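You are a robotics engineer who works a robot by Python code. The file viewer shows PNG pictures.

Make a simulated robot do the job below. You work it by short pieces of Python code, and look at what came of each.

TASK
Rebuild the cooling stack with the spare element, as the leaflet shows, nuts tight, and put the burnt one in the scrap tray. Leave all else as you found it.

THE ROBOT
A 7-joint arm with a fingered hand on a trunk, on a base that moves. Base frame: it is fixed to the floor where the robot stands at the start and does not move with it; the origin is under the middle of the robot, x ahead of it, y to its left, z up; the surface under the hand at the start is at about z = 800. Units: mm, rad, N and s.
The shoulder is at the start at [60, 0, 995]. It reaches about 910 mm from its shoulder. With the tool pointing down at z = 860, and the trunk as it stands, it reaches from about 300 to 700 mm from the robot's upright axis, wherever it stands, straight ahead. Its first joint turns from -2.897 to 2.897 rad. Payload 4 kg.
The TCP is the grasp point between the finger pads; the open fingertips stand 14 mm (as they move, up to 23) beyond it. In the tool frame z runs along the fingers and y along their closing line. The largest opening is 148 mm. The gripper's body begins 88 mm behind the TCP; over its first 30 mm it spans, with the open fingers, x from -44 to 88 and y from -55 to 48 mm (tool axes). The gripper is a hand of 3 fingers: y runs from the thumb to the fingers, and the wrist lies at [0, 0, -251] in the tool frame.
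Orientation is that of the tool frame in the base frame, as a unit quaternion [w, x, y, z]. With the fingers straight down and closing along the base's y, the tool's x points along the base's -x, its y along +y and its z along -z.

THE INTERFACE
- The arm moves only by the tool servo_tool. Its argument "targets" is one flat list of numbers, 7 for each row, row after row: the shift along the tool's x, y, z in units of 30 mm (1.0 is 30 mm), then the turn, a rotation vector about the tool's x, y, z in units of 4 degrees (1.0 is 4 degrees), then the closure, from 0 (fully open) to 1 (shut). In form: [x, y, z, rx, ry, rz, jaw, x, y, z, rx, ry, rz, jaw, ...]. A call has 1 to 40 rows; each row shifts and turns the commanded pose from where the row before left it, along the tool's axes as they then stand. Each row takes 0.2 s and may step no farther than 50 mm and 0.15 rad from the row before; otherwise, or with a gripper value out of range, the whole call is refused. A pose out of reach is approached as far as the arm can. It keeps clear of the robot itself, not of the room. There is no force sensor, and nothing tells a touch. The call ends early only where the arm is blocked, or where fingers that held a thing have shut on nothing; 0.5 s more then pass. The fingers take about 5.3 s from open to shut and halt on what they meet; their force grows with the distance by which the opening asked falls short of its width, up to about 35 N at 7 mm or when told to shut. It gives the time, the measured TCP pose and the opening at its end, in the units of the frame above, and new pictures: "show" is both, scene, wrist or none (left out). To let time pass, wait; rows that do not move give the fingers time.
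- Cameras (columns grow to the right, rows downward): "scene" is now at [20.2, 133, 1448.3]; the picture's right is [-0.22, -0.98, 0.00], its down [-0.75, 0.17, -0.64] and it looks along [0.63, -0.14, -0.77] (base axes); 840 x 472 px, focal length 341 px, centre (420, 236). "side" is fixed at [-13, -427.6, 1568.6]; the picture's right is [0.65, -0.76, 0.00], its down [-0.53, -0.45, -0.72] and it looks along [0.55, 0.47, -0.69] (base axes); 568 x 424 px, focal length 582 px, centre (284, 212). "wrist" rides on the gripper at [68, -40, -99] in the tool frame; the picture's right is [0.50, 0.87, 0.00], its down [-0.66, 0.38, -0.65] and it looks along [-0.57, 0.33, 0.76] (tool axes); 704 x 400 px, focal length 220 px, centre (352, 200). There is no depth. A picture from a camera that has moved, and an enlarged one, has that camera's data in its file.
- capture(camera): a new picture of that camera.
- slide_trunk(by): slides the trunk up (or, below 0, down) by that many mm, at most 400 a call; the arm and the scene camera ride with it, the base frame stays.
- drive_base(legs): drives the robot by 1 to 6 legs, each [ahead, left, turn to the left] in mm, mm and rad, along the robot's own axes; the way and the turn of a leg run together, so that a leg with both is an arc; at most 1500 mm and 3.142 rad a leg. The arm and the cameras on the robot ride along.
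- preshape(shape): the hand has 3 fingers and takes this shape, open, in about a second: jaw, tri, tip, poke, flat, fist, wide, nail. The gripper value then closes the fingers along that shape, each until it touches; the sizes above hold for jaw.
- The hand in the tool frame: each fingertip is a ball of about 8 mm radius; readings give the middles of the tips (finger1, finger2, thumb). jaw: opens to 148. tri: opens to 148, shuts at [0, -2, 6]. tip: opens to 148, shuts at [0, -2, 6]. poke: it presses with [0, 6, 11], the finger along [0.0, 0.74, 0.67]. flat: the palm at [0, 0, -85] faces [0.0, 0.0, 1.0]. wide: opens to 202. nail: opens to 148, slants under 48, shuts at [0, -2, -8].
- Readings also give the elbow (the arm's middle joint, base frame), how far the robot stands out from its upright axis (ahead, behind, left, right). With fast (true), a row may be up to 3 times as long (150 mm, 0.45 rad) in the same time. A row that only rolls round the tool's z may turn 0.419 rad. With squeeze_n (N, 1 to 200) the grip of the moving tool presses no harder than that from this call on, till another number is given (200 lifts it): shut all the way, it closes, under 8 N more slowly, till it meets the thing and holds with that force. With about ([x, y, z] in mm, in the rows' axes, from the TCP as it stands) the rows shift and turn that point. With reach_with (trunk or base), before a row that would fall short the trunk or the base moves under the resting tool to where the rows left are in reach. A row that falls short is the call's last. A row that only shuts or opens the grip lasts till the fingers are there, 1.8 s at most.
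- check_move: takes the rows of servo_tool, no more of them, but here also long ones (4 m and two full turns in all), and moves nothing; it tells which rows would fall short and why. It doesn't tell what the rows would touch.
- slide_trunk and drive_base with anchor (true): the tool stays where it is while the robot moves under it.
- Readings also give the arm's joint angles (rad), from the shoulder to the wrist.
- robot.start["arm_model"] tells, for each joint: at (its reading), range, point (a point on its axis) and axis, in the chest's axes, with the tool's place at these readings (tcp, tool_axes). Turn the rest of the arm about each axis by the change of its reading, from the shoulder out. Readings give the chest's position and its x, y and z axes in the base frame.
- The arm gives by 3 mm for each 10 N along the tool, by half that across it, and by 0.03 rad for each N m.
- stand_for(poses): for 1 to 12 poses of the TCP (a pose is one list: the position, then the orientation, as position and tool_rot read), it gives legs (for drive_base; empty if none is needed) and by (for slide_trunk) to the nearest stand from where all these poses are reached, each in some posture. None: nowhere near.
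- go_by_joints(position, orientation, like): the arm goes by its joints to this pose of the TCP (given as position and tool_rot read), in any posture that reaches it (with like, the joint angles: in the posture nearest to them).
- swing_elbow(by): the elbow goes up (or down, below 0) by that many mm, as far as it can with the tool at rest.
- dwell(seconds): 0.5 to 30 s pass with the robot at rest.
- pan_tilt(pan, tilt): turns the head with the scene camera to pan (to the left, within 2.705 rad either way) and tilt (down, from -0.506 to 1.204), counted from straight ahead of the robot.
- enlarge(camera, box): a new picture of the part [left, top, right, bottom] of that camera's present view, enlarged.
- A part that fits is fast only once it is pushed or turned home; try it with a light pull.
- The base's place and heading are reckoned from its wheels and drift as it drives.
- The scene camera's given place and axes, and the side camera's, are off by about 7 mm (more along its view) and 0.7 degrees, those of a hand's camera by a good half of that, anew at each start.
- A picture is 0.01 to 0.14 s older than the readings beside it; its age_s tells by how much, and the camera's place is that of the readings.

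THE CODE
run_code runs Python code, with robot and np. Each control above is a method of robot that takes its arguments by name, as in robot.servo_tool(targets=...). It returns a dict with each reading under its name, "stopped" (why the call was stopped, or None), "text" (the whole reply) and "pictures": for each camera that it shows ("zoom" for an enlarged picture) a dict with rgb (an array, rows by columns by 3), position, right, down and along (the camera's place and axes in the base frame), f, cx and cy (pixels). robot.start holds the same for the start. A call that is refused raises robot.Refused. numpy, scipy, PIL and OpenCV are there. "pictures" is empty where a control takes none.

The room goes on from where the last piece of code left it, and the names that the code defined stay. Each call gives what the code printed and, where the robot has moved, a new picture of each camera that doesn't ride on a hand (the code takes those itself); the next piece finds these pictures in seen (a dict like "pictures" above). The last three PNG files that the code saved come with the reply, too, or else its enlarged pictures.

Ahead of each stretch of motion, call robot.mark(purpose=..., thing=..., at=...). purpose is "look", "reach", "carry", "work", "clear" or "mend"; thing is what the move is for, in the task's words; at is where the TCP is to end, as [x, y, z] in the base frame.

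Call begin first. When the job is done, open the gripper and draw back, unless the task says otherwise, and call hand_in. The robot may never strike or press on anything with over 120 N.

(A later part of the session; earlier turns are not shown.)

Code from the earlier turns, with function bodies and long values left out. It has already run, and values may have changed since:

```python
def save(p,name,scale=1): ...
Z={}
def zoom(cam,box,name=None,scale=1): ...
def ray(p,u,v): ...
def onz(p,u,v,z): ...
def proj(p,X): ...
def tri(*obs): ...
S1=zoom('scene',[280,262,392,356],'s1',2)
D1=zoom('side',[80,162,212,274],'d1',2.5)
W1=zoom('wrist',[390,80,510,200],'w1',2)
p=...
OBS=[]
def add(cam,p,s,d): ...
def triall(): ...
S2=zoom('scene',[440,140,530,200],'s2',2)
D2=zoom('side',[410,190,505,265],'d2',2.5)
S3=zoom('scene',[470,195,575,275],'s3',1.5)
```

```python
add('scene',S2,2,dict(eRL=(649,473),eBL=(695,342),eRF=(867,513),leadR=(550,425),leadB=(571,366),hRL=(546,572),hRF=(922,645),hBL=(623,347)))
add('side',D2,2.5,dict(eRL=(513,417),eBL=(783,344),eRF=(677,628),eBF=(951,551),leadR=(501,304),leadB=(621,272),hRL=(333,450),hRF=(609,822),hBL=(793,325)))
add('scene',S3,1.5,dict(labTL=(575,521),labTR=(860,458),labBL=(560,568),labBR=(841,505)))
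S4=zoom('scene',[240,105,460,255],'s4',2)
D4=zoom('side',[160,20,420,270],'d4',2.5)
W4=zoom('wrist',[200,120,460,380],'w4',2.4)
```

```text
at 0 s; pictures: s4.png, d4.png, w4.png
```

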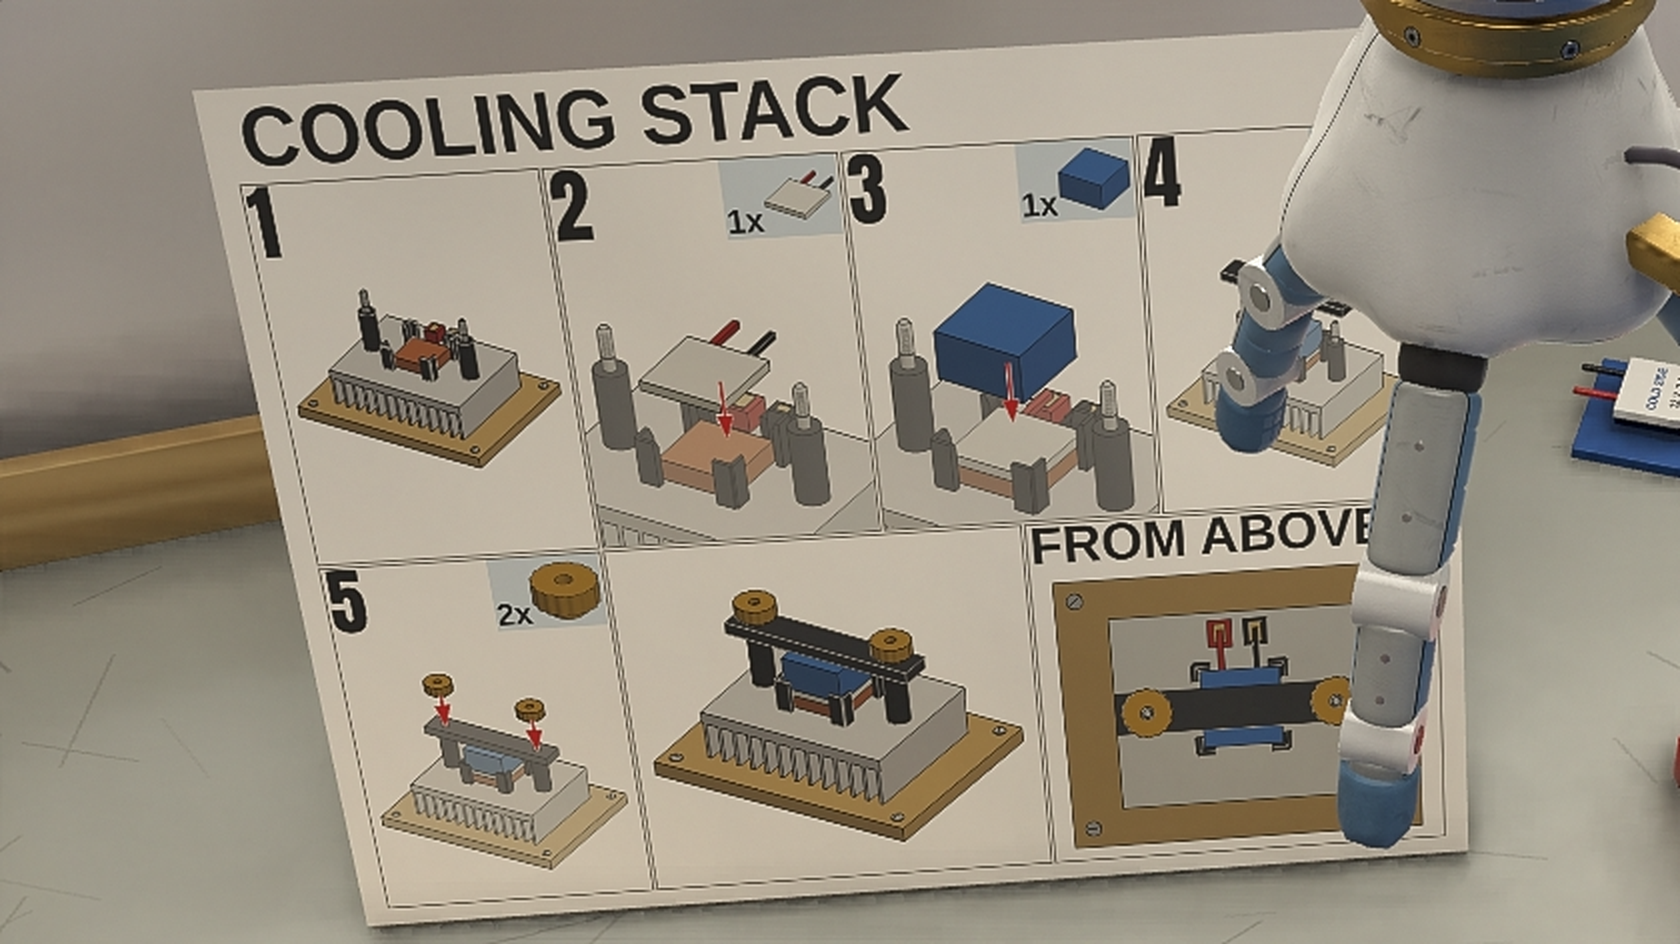

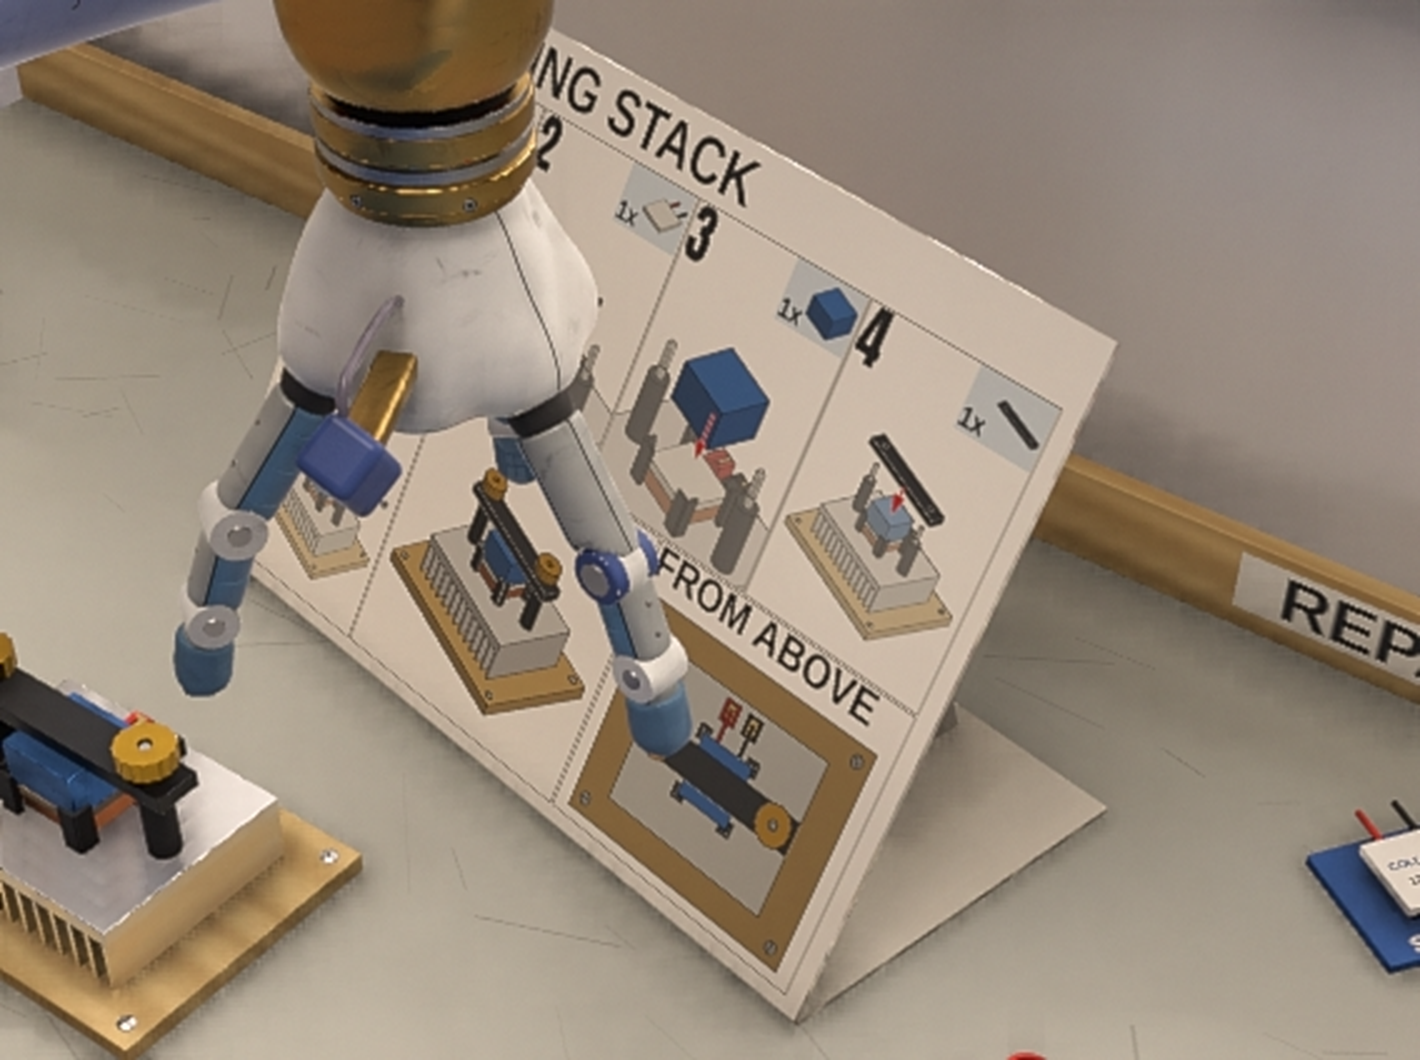

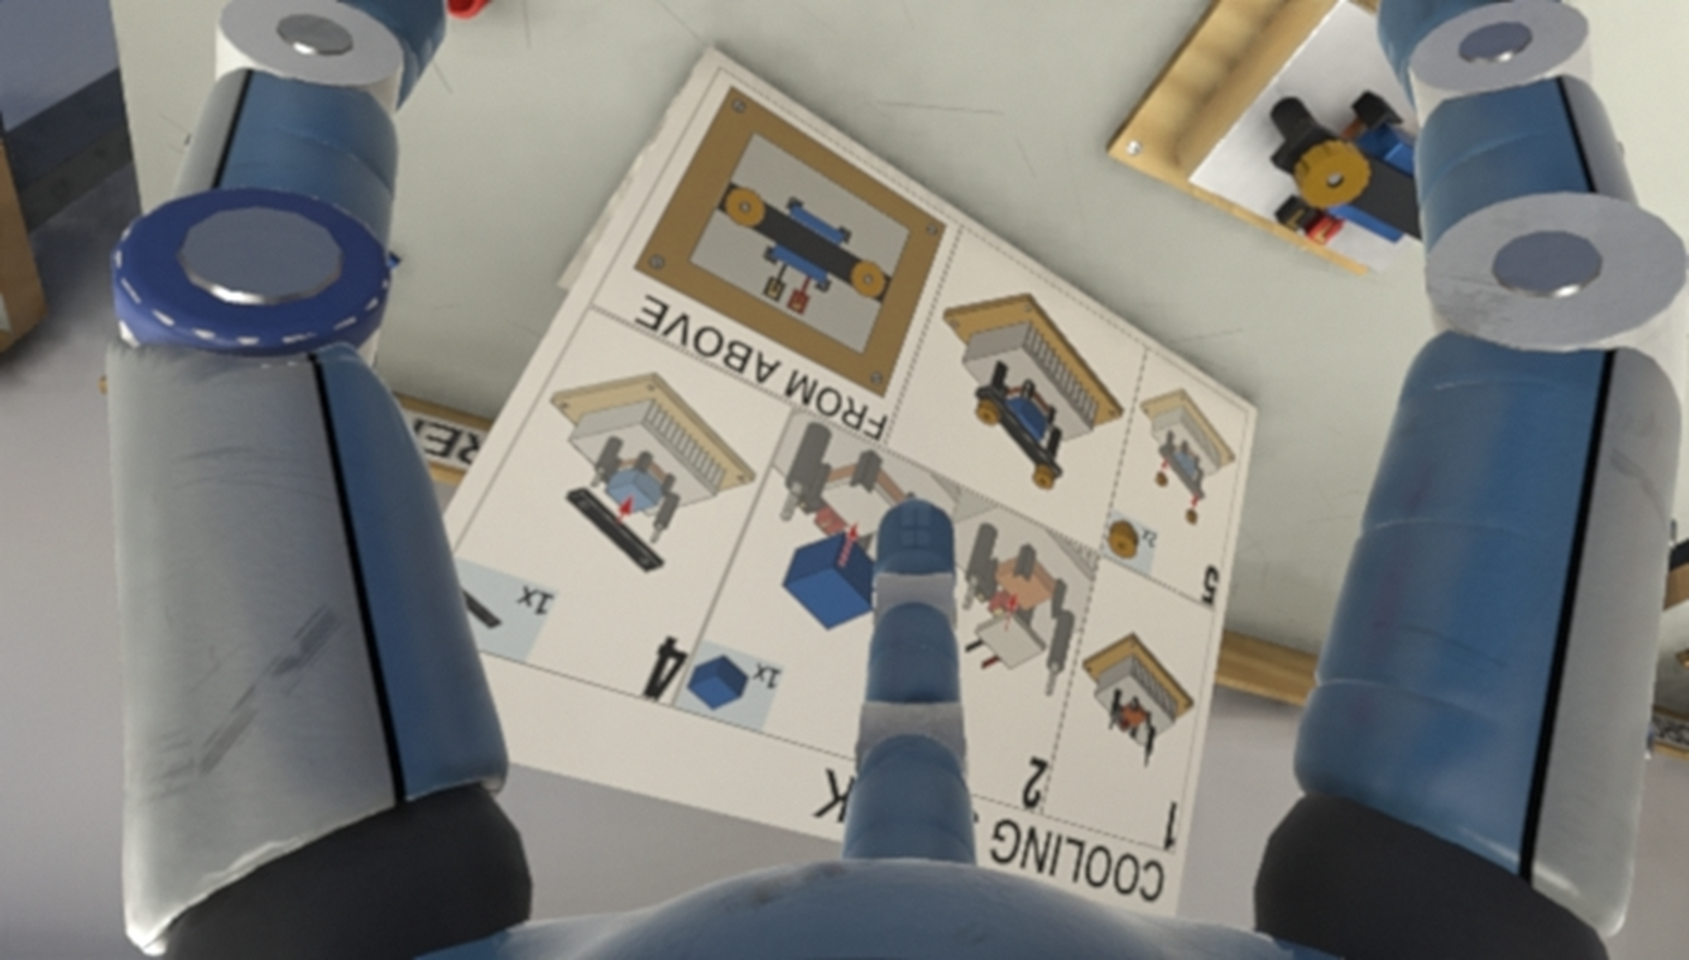

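```python
from scipy.spatial.transform import Rotation as Rot
from scipy.optimize import least_squares
add('scene',S4,2,dict(lfBR=(1467,850),lfBL=(368,926),aScBL=(1094,829),aScTL=(1075,602),aNutL=(1146,713),aNutR=(1335,701),p3=(988,282),p6=(903,841),ws1=(1570,49)))
add('side',D4,2.5,dict(lfBR=(795,1021),aScBL=(586,798),aScTR=(856,762),aScBR=(770,947),aNutR=(773,826),p3=(727,348),p6=(487,714),thPin=(631,679),f1PinM=(238,535),thPinM=(593,577),ws1=(357,203)))
add('wrist',W4,2.4,dict(lfBR=(712,45),lfBL=(1257,403),aScBL=(933,230),aScTL=(877,378),aScTR=(657,262),aScBR=(739,105),aNutL=(868,279),aNutR=(745,207),p3=(829,629),p6=(1029,293),thPin=(315,34),f1PinM=(1546,260),thPinM=(262,251)))
add('scene',S2,2,dict(thPin=(1077,654)))
add('side',D1,2.5,dict(f1Pin=(967,60)))
add('wrist',W1,2,dict(f1Pin=(1079,338)))
CAMS=['scene','side','wrist']
CAL={c:np.zeros(6) for c in CAMS}
def corr(p,cam,c=None):
    c=CAL[cam] if c is None else c
    M=np.stack([p['right'],p['down'],p['along']],1)
    U,_,Vt=np.linalg.svd(M);M=U@Vt
    M2=M@Rot.from_rotvec(c[3:]).as_matrix()
    q=dict(p);q['position']=np.array(p['position'])+M@c[:3];q['right'],q['down'],q['along']=M2.T
    return q
LEVEL=[['nutL','nutR'],['scFL','scFR','scBR'],['hsFL','hsFR','hsBR'],['bFL','bFR','bBR'],['barFL','barFR','barBR'],['lfBR','lfBL'],['eRL','eBL','eRF'],['hRL','hRF','hBL'],['aScBL','aScBR'],['aScTL','aScTR']]
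KNOWN={}
def bundle(verbose=True):
    names=[k for k in dict.fromkeys(o[0] for o in OBS) if sum(o[0]==k for o in OBS)>1 or k in KNOWN]
    X0=[]
    for k in names:
        ob=[(corr(o[2],o[1]),o[3],o[4]) for o in OBS if o[0]==k]
        X0.append(KNOWN[k][0] if k in KNOWN else tri(*ob)[0])
    idx={k:i for i,k in enumerate(names)}
    obs=[o for o in OBS if o[0] in idx]
    ci=np.array([CAMS.index(o[1]) for o in obs]);pi=np.array([idx[o[0]] for o in obs])
    Ms=[]
    for o in obs:
        M=np.stack([o[2]['right'],o[2]['down'],o[2]['along']],1);U,_,Vt=np.linalg.svd(M);Ms.append(U@Vt)
    Ms=np.array(Ms);O=np.array([o[2]['position'] for o in obs])
    uv=np.array([[(o[3]-o[2]['cx'])/o[2]['f'],(o[4]-o[2]['cy'])/o[2]['f']] for o in obs])
    sig=np.array([np.hypot(0.7/o[2]['f'],0.002 if o[1]=='wrist' else 0.0002) for o in obs])
    def res(x):
        C=x[:18].reshape(3,6);X=x[18:].reshape(-1,3)
        d=np.einsum('nij,ni->nj',Ms,X[pi]-O)-C[ci,:3]
        d=np.einsum('nij,ni->nj',Rot.from_rotvec(C[:,3:]).as_matrix()[ci],d)
        r=[((d[:,:2]/d[:,2:]-uv)/sig[:,None]).ravel()]
        r.append((C/np.array([[4,4,6,.007,.007,.007]]*2+[[2.3,2.3,3.3,.004,.004,.004]])).ravel())
        for L in LEVEL:
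            L=[idx[k] for k in L if k in idx]
            if len(L)>1: r.append((X[L,2]-X[L,2].mean())/0.15)
        for k,(Y,s) in KNOWN.items():
            if k in idx: r.append((X[idx[k]]-Y)/s)
        return np.concatenate(r)
    s=least_squares(res,np.concatenate([np.concatenate([CAL[c] for c in CAMS]),np.ravel(X0)]),loss='soft_l1',f_scale=2,x_scale='jac')
    for i,c in enumerate(CAMS): CAL[c]=s.x[6*i:6*i+6]
    sd=np.sqrt(np.diag(np.linalg.inv(s.jac.T@s.jac)))
    P={k:s.x[18+3*i:21+3*i] for k,i in idx.items()}
    if verbose:
        for i,c in enumerate(CAMS): print(c,CAL[c][:3],np.degrees(CAL[c][3:]),'sd',sd[6*i:6*i+3])
        e=np.linalg.norm(s.fun[:2*len(obs)].reshape(-1,2),axis=1)
        for k,i in idx.items(): print(k,P[k].round(1),sd[18+3*i:21+3*i].round(1),e[pi==i].round(1))
    return P
P=bundle()
```

```text
scene [-4.922  1.955  2.751] [ 0.429 -0.984  0.396] sd [3.018 2.17  3.582]
side [2.563 0.753 1.106] [-0.246  0.216  0.11 ] sd [2.683 2.341 4.985]
wrist [-0.373 -0.002 -2.979] [ 0.098 -0.068 -0.112] sd [1.957 1.908 3.305]
nutL [396.1 296.9 904.8] [3.3 4.3 4.5] [0.2 0.3]
nutR [401.3 201.3 904.7] [3.2 3.6 4.5] [0.2 0.1 0.3]
scFL [334.7 325.6 813.6] [3.1 4.6 5.2] [0.2 0.3]
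scFR [343.7 166.4 813.6] [3.  3.4 5.2] [0.4 0.7 0.6]
scBR [463.  173.3 813.6] [3.7 3.5 5.2] [0.2 0.3 0.5]
hsFL [346.  309.8 846.3] [3.1 4.4 4.9] [0.5 0.6]
hsFR [353.3 183.3 846.3] [3.  3.5 4.9] [0.5 0.3 0.7]
hsBR [451.6 188.9 846.3] [3.6 3.6 4.9] [0.3 0.  0.6]
bFL [324.8 334.8 811.8] [3.1 4.7 5.2] [0.4 0.6]
bFR [334.7 155.9 811.8] [2.9 3.3 5.2] [0.5 0.3 0.5]
bBR [473.  164.2 811.8] [3.7 3.5 5.2] [0.2 0.3 0.7]
blkFL [378.2 266.9 882.9] [3.2 4.1 4.7] [0.4 0.5]
blkFR [380.8 228.9 882.5] [3.1 3.8 4.7] [0.9 1.2]
barFL [384.6 311.9 890.5] [3.2 4.4 4.6] [0.  0.1]
barFR [391.6 184.9 890.5] [3.1 3.5 4.6] [0.4 0.5]
barBR [412.7 186.3 890.5] [3.3 3.5 4.6] [0.4 0.5]
eRL [ 748.7 -165.   821.1] [6.1 3.  5.5] [0.3 0.2]
eBL [ 783.3 -185.1  821.1] [6.4 3.1 5.5] [0.3 0.3]
eRF [ 728.7 -199.4  821.1] [5.9 3.1 5.5] [0.2 0.2]
leadR [ 768.7 -152.7  818.9] [6.2 3.1 5.6] [0.1 0.1]
leadB [ 784.3 -161.6  818.9] [6.4 3.1 5.6] [0.2 0.2]
hRL [ 743.3 -145.   806.2] [6.  3.  5.6] [0.3 0.3]
hRF [ 708.1 -204.6  806.1] [5.7 3.1 5.6] [0.3 0.2]
hBL [ 803.5 -179.3  806.1] [6.6 3.2 5.6] [0.6 0.4]
lfBR [524.2 -34.4 806.4] [4.1 2.7 5.4] [0.4 0.3 0.8]
lfBL [582.8 380.4 806.4] [4.9 5.4 5.4] [0.6 2.2]
aScBL [552.7 105.3 824.5] [4.3 3.2 5.3] [0.2 0.3 0.5]
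aScTL [595.7  98.8 901.6] [4.8 3.2 4.8] [0.1 0.3]
aNutL [572.7  79.2 861.4] [5.1 3.1 5.7] [0.  0.1]
aNutR [562.    9.1 861.8] [4.4 2.8 5. ] [0.1 0.3 0.5]
p3 [ 653.   111.  1002.7] [5.  3.2 4. ] [0.8 0.9 0.7]
p6 [565.2 177.  822.5] [4.5 3.7 5.4] [0.5 0.8 0.3]
ws1 [ 372.9    9.2 1231.6] [2.8 2.3 2.6] [0.5 0.9]
aScTR [579.2 -17.9 901.6] [4.5 2.7 4.8] [0.3 0.4]
aScBR [536.  -11.5 824.5] [4.2 2.8 5.3] [0.2 0.3]
thPin [ 394.4  -65.  1093.6] [2.9 2.2 3.2] [0.1 0.3 0.2]
f1PinM [ 341.    39.5 1124.8] [2.6 2.8 3.2] [1.  0.3]
thPinM [ 392.7  -52.5 1125.7] [2.9 2.2 3. ] [0.7 0.2]
f1Pin [ 331.3   45.4 1093.1] [2.6 2.6 3.2] [0.5 0.3]
at 0 s; pictures: none, as the robot has not moved
```

```python
def Rpsi(psi):
    a=np.radians(psi);return np.array([[-np.sin(a),np.cos(a),0],[np.cos(a),np.sin(a),0],[0,0,-1.]])
def quat(R):
    q=Rot.from_matrix(R).as_quat();return [float(q[3]),float(q[0]),float(q[1]),float(q[2])]
def Rq(q): return Rot.from_quat([q[1],q[2],q[3],q[0]]).as_matrix()
sc=corr(robot.start['pictures']['scene'],'scene');sd_=corr(robot.start['pictures']['side'],'side')
for uv in [(100,455),(420,365),(565,324)]: print('edge',onz(sc,*uv,801))
for uv in [(15,233),(180,355),(270,421)]: print('edge side',onz(sd_,*uv,801))
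c3=corr(S3,'scene')
for uv in [(292,200),(770,105),(975,412),(455,530)]: print('tray',onz(c3,uv[0]/1.5,uv[1]/1.5,836))
for uv in [(362,267),(444,313),(405,367),(321,314)]: print('tray side',onz(sd_,*uv,836))
# leaflet plane
L=np.array([P[k] for k in ['lfBR','lfBL','aScBL','aScTL','aScTR','p3','p6']]);n=np.linalg.svd(L-L.mean(0))[2][2]
for p,uv in [(corr(S4,'scene'),(193/2,91/2)),(corr(D4,'side'),(1117/2.5,343/2.5))]:
    o,d=ray(p,*uv);print('leaflet top',o+d*((L.mean(0)-o)@n)/(d@n))
print('foot',onz(corr(D4,'side'),1106/2.5,808/2.5,802))
poses=[[748,-206,833]+quat(Rpsi(60)),[748,-206,900]+quat(Rpsi(60)),[383,248,872]+quat(Rpsi(3)),[396,297,912]+quat(Rpsi(3)),[401,201,912]+quat(Rpsi(3)),[470,-190,830]+quat(Rpsi(30))]
print(robot.stand_for(poses=poses)['text'])
zoom('side',[0,200,300,424],'a',2)
zoom('scene',[340,270,700,472],'b',1.5)
```

```text
edge [220.384 638.704 801.   ]
edge [247.966  99.766 801.   ]
edge [ 263.892 -203.153  801.   ]
edge side [231.969 418.74  801.   ]
edge side [253.843   0.405 801.   ]
edge side [ 263.468 -171.842  801.   ]
tray [ 550.723 -128.131  836.   ]
tray [ 554.846 -271.602  836.   ]
tray [ 438.67  -274.417  836.   ]
tray [ 432.988 -129.975  836.   ]
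tray side [ 548.157 -123.374  836.   ]
tray side [ 553.609 -271.857  836.   ]
tray side [ 434.934 -276.15   836.   ]
tray side [ 430.073 -129.678  836.   ]
leaflet top [ 724.973  356.841 1069.677]
leaflet top [ 666.193  -58.699 1070.279]
foot [715.619 -59.718 802.   ]
legs: [[150.0, 75.0, 0.0], [0.0, 0.0, -1.047]]
by: 100.0
at 0 s; pictures: scene, side, a.png, b.png
```

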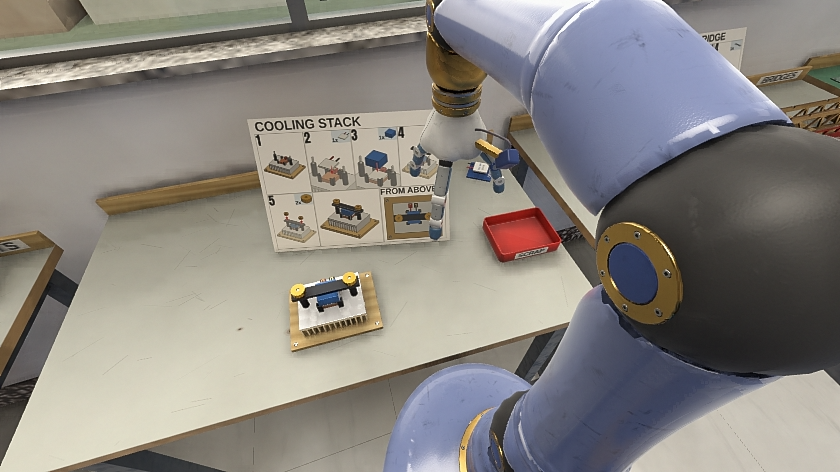

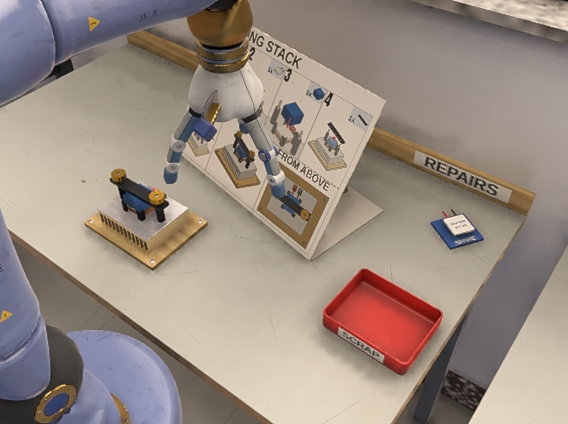

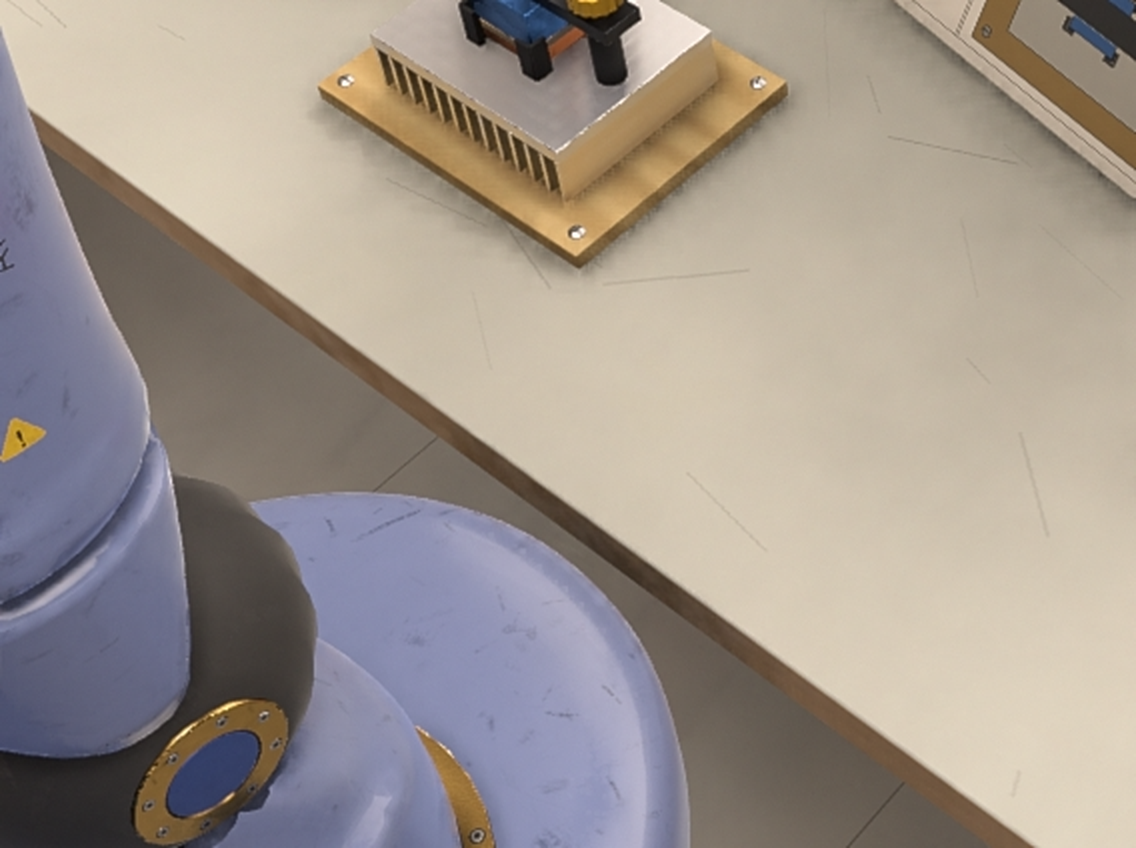

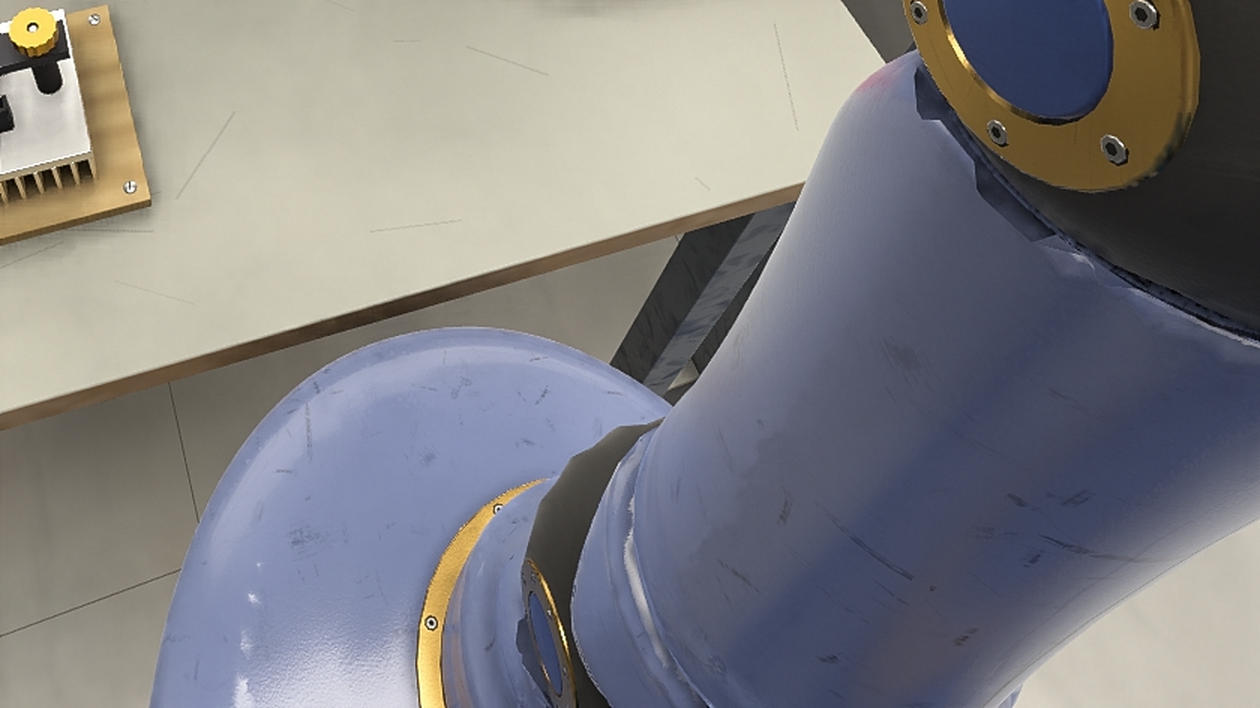

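```python
A=corr(Z['a'],'side');B=corr(Z['b'],'scene')
pa=[(260,500),(350,491),(450,506),(530,540),(600,595),(650,665),(680,745),(690,840)]
pb=[(152,700),(175,580),(220,485),(290,400),(380,345),(470,327),(560,343),(620,370),(668,402)]
import matplotlib
matplotlib.use('Agg')
import matplotlib.pyplot as plt
fig,ax=plt.subplots(2,4,figsize=(16,8))
for a,z in zip(ax.ravel(),[200,350,500,600,650,700,750,800]):
    a1=np.array([onz(A,u/2,v/2,z) for u,v in pa]);b1=np.array([onz(B,u/1.5,v/1.5,z) for u,v in pb])
    a.plot(a1[:,0],a1[:,1],'o-');a.plot(b1[:,0],b1[:,1],'o-');a.set_title(z);a.axis('equal');a.grid()
plt.savefig('c.png')
```

```text
Traceback (most recent call last):
  File "code9", line 4, in <module>
    import matplotlib
ModuleNotFoundError: No module named 'matplotlib'
at 0 s; pictures: none, as the robot has not moved
```

```python
for z in [200,350,500,600,650,700,750,800]:
    a1=np.array([onz(A,u/2,v/2,z) for u,v in pa]);b1=np.array([onz(B,u/1.5,v/1.5,z) for u,v in pb])
    print(z,a1[:,:2].round().astype(int).tolist());print('   ',b1[:,:2].round().astype(int).tolist())
AM=robot.start['arm_model']
def fk(q):
    p=np.array(AM['tcp'],float);R=np.array(AM['tool_axes']).T.copy();el=np.array(AM['point'][3],float)
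    for i in range(6,-1,-1):
        ax=np.array(AM['axis'][i]);Q=Rot.from_rotvec(ax/np.linalg.norm(ax)*(q[i]-AM['at'][i])).as_matrix();o=np.array(AM['point'][i])
        p=o+Q@(p-o);R=Q@R
        if i<3: el=o+Q@(el-o)
    return p,R,el
print(np.linalg.norm(np.subtract(AM['point'][3],AM['point'][1])),np.linalg.norm(np.subtract(AM['point'][5],AM['point'][3])))
print(robot.stand_for(poses=poses[:2])['text'])
def rows_to(p0,R0,p1,R1,g):
    return list(R0.T@(np.array(p1)-p0)/30)+list(np.degrees(Rot.from_matrix(R0.T@R1).as_rotvec())/4)+[g]
p0=np.array(robot.start['position']);R0=Rq(robot.start['tool_rot'])
for x in (660,680,690,700,748):
    print(x,robot.check_move(targets=rows_to(p0,R0,[x,-206,833],Rpsi(60),0))['text'])
```

```text
200 [[311, 627], [358, 584], [398, 517], [417, 450], [420, 376], [405, 308], [378, 248], [337, 193]]
    [[176, 240], [261, 206], [331, 151], [393, 69], [425, -33], [422, -129], [387, -214], [348, -263], [308, -297]]
350 [[275, 511], [318, 472], [353, 413], [370, 353], [372, 288], [360, 227], [336, 173], [299, 125]]
    [[157, 228], [233, 198], [294, 150], [348, 77], [377, -13], [374, -97], [343, -172], [309, -215], [274, -245]]
500 [[240, 396], [277, 361], [308, 309], [323, 257], [325, 200], [314, 146], [293, 99], [261, 56]]
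    [[138, 215], [204, 190], [256, 148], [303, 85], [328, 8], [326, -65], [299, -129], [269, -167], [239, -193]]
600 [[216, 318], [250, 287], [278, 240], [292, 193], [294, 141], [284, 92], [264, 50], [235, 11]]
    [[126, 207], [184, 184], [232, 147], [273, 91], [295, 22], [294, -44], [269, -101], [243, -134], [216, -158]]
650 [[205, 280], [237, 250], [263, 206], [276, 160], [278, 111], [268, 65], [250, 25], [223, -12]]
    [[120, 203], [175, 181], [219, 146], [258, 94], [279, 28], [278, -33], [255, -87], [230, -118], [205, -140]]
700 [[193, 241], [223, 213], [248, 171], [260, 128], [262, 82], [253, 38], [236, 0], [210, -35]]
    [[114, 199], [165, 179], [207, 146], [244, 96], [263, 35], [261, -22], [240, -73], [217, -102], [193, -123]]
750 [[181, 202], [210, 176], [233, 136], [245, 96], [246, 52], [238, 11], [222, -25], [197, -57]]
    [[108, 195], [155, 176], [194, 145], [229, 99], [247, 42], [245, -11], [225, -59], [204, -86], [182, -105]]
800 [[169, 164], [196, 139], [218, 102], [229, 64], [231, 23], [223, -16], [207, -50], [184, -80]]
    [[101, 191], [146, 173], [182, 145], [214, 102], [231, 49], [229, -1], [211, -45], [191, -70], [170, -88]]
338.5701256756124 325.47044412665184
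legs: [[150.0, 75.0, 0.0], [0.0, 0.0, 0.262]]
by: 100.0
660 every row is in reach
fingertips at the last pose, as now bent (base frame): [[619.0, -135.0, 827.0], [742.0, -206.0, 827.0], [619.0, -277.0, 827.0]]
680 every row is in reach
fingertips at the last pose, as now bent (base frame): [[639.0, -135.0, 827.0], [762.0, -206.0, 827.0], [639.0, -277.0, 827.0]]
690 would fall short: row 1 (row 1: the arm is stretched; short by 5.0 mm and 0.0 rad; the last pose is in reach with the trunk moved by 50.0 mm; with reach_with the robot looks for a place from which the rows are in reach)
fingertips at the last pose, as now bent (base frame): [[649.0, -135.0, 827.0], [772.0, -206.0, 827.0], [649.0, -277.0, 827.0]]
700 would fall short: row 1 (row 1: the arm is stretched; short by 19.0 mm and 0.017 rad; no clear posture reaches the last pose from here; it does with the base 100.0 mm ahead and 0.0 to the left; it does with the tool turned by [-0.14, -0.227, 0.0] rad about the base axes; with reach_with the robot looks for a place from which the rows are in reach)
fingertips at the last pose, as now bent (base frame): [[659.0, -135.0, 827.0], [782.0, -206.0, 827.0], [659.0, -277.0, 827.0]]
748 would fall short: row 1 (row 1: the arm is stretched; short by 80.0 mm and 0.087 rad; no clear posture reaches the last pose from here; it does with the base 200.0 mm ahead and 0.0 to the left; it does with the tool turned by [0.14, -0.506, 0.0] rad about the base axes; with reach_with the robot looks for a place from which the rows are in reach)
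fingertips at the last pose, as now bent (base frame): [[707.0, -135.0, 827.0], [830.0, -206.0, 827.0], [707.0, -277.0, 827.0]]
at 0 s; pictures: scene, side
```

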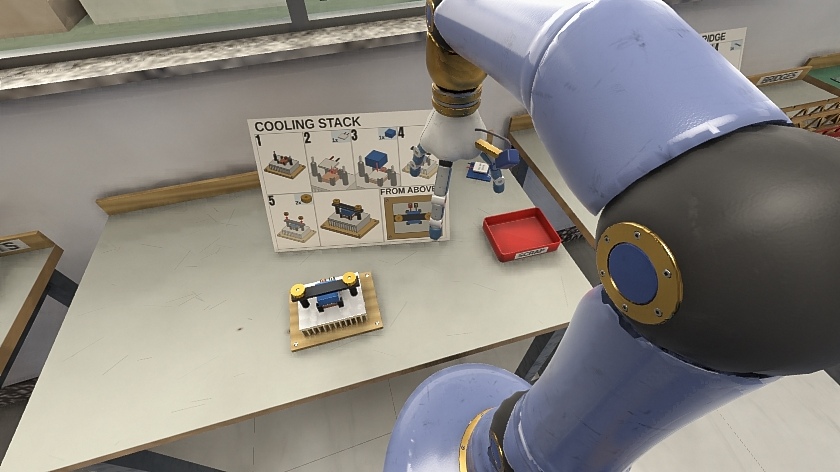

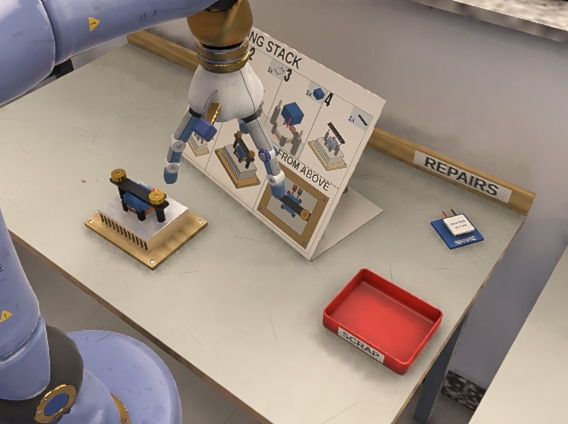

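```python
from scipy.interpolate import PchipInterpolator
ST=dict(p=np.array([401.0,16.2,1076.0]),R=Rpsi(90),psi=90.,g=0.,tilt=np.zeros(2));LAST=robot.start
def Rfull(psi,tilt=(0,0)): return Rpsi(psi)@Rot.from_rotvec(np.radians([tilt[0],tilt[1],0])).as_matrix()
def G(w): return float(np.clip(1-w/148.,0,1))
def report(r):
    R=Rq(r['tool_rot']);e=np.degrees(Rot.from_matrix(R@ST['R'].T).as_rotvec())
    print('t',r['time_s'],'stop',r['stopped'],'pos',r['position'],'err',(np.array(r['position'])-ST['p']).round(1),'roterr',e.round(2),'psi',round(ST['psi'],1),'w',r['grip_width'],'\n  tips',r['fingertips'],'q',r['joint angles'],'chest',r['chest position'])
def mkrows(seq):
    p,R=ST['p'],ST['R'];rows=[]
    for s in seq:
        R1=Rfull(s[3],s[4:6]);rows+=rows_to(p,R,s[:3],R1,float(s[6]));p,R=np.array(s[:3]),R1
    return [0.0 if abs(x)<1e-9 else float(x) for x in rows]
def send(seq,quiet=False,**kw):
    global LAST
    r=robot.servo_tool(targets=mkrows(seq),**kw);s=seq[-1]
    ST.update(p=np.array(s[:3],float),psi=float(s[3]),tilt=np.array(s[4:6],float),R=Rfull(s[3],s[4:6]),g=float(s[6]));LAST=r
    if not quiet or r['stopped']: report(r)
    return r
def plan(wps,v=35,w=8.0,ramp=2):
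    # wps: list of dict(p,psi,tilt,g); smooth path through them, v mm and w deg per row at most
    cur=np.r_[ST['p'],ST['psi'],ST['tilt'],ST['g']];K=[cur];T=[0]
    for d in wps:
        n=K[-1].copy()
        if 'p' in d:n[:3]=d['p']
        if 'psi' in d:n[3]=d['psi']
        if 'tilt' in d:n[4:6]=d['tilt']
        if 'g' in d:n[6]=d['g']
        T.append(T[-1]+max(np.linalg.norm(n[:3]-K[-1][:3])/d.get('v',v),np.linalg.norm(n[3:6]-K[-1][3:6])/w,abs(n[6]-K[-1][6])*26,0.5));K.append(n)
    K=np.array(K);f=PchipInterpolator(T,K);N=int(np.ceil(T[-1]))+ramp
    while True:
        i=np.arange(N);wt=np.minimum(1,np.minimum(i+1,N-i)/(ramp+1));S=f(np.cumsum(wt)/wt.sum()*T[-1]);S[-1]=K[-1]
        D=np.diff(np.vstack([cur,S]),axis=0)
        if np.linalg.norm(D[:,:3],axis=1).max()<48 and np.linalg.norm(D[:,3:6],axis=1).max()<max(8.5,w+.5): break
        N+=1
    S[:,6]=np.clip(S[:,6],0,1)
    return S
def go(*wps,v=35,w=8.0,ramp=2,**kw):
    S=plan(wps,v,w,ramp)
    for i in range(0,len(S),40):
        c=robot.check_move(targets=mkrows(S[i:i+40]))['text']
        assert c.startswith('every row'),c
        r=send(S[i:i+40],**kw)
        assert not r['stopped'],r['text']
    return r
robot.mark(purpose='reach',thing='right nut',at=[401,201,913])
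r=go(dict(p=[401,195,990],psi=-70,g=G(50)))
W5=robot.capture(camera='wrist')['pictures']['wrist'];save(W5,'w5.png',2)
```

```text
t 4.9 stop None pos [400.4, 194.7, 989.7] err [-0.6 -0.3 -0.3] roterr [-0.17  0.32  0.28] psi -70.0 w 48.1 
  tips [[27.1, 15.4, 6.4], [-27.1, 15.4, 6.3], [0.0, -31.3, 5.8]] q [-0.258, 0.134, 0.288, 1.813, -0.042, 1.206, 1.777] chest [0.8, -0.5, 993.8]
at 5 s; pictures: scene, side, w5.png
```

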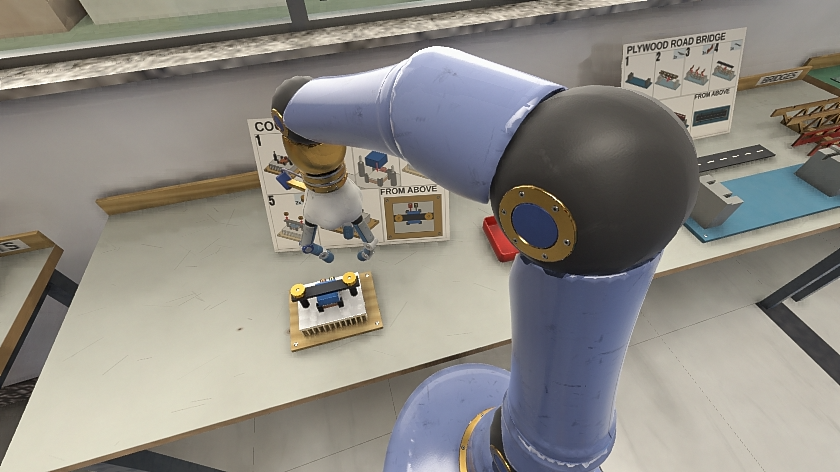

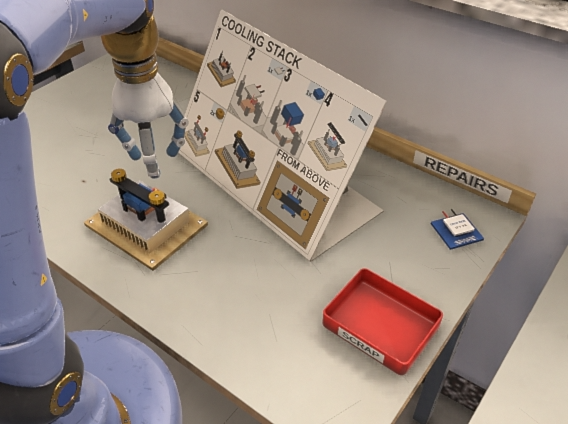

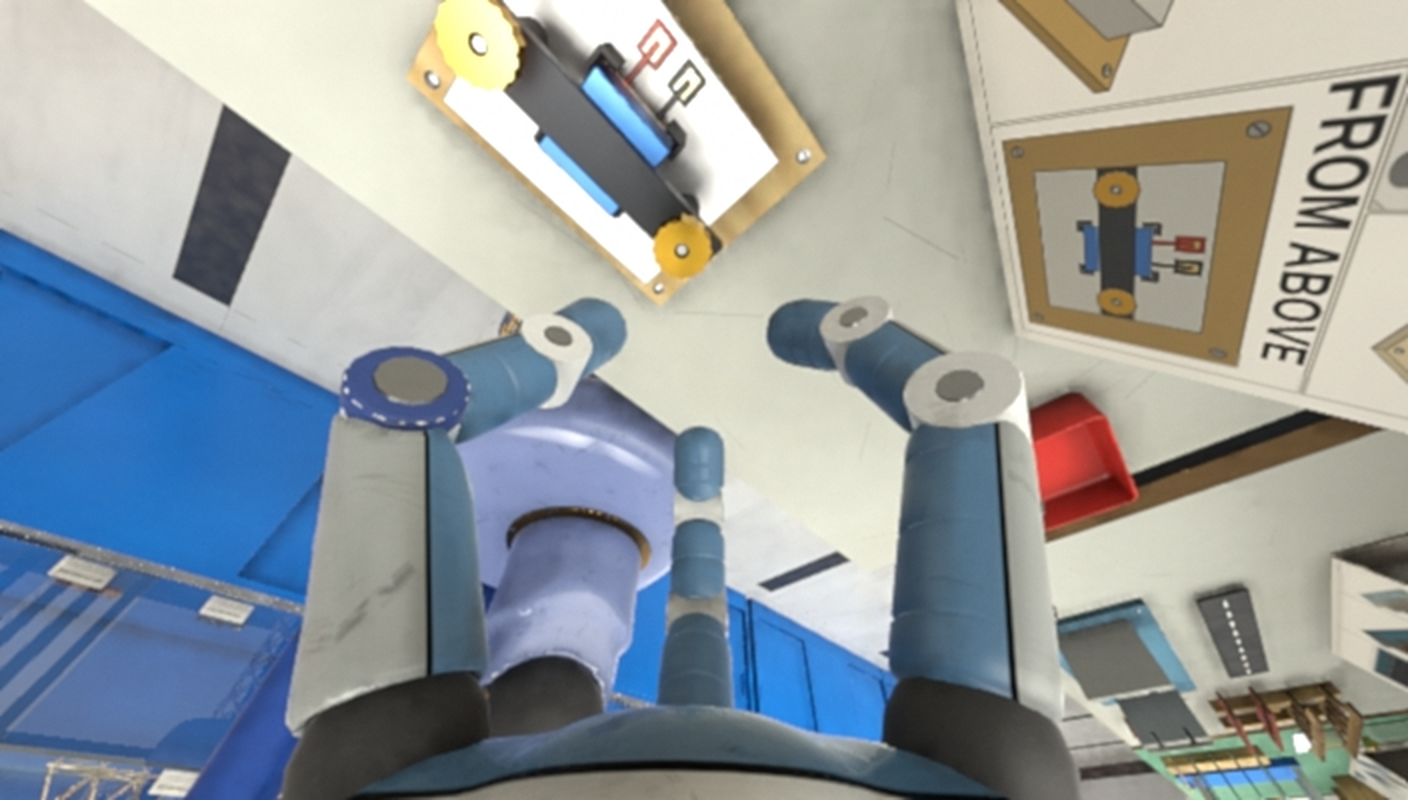

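```python
W6=zoom('wrist',[195,0,425,160],'w6',2.4)
W7=zoom('wrist',[470,30,704,200],'w7',2)
D6=zoom('side',[90,90,210,200],'d6',2.5)
```

```text
at 5 s; pictures: w6.png, w7.png, d6.png
```

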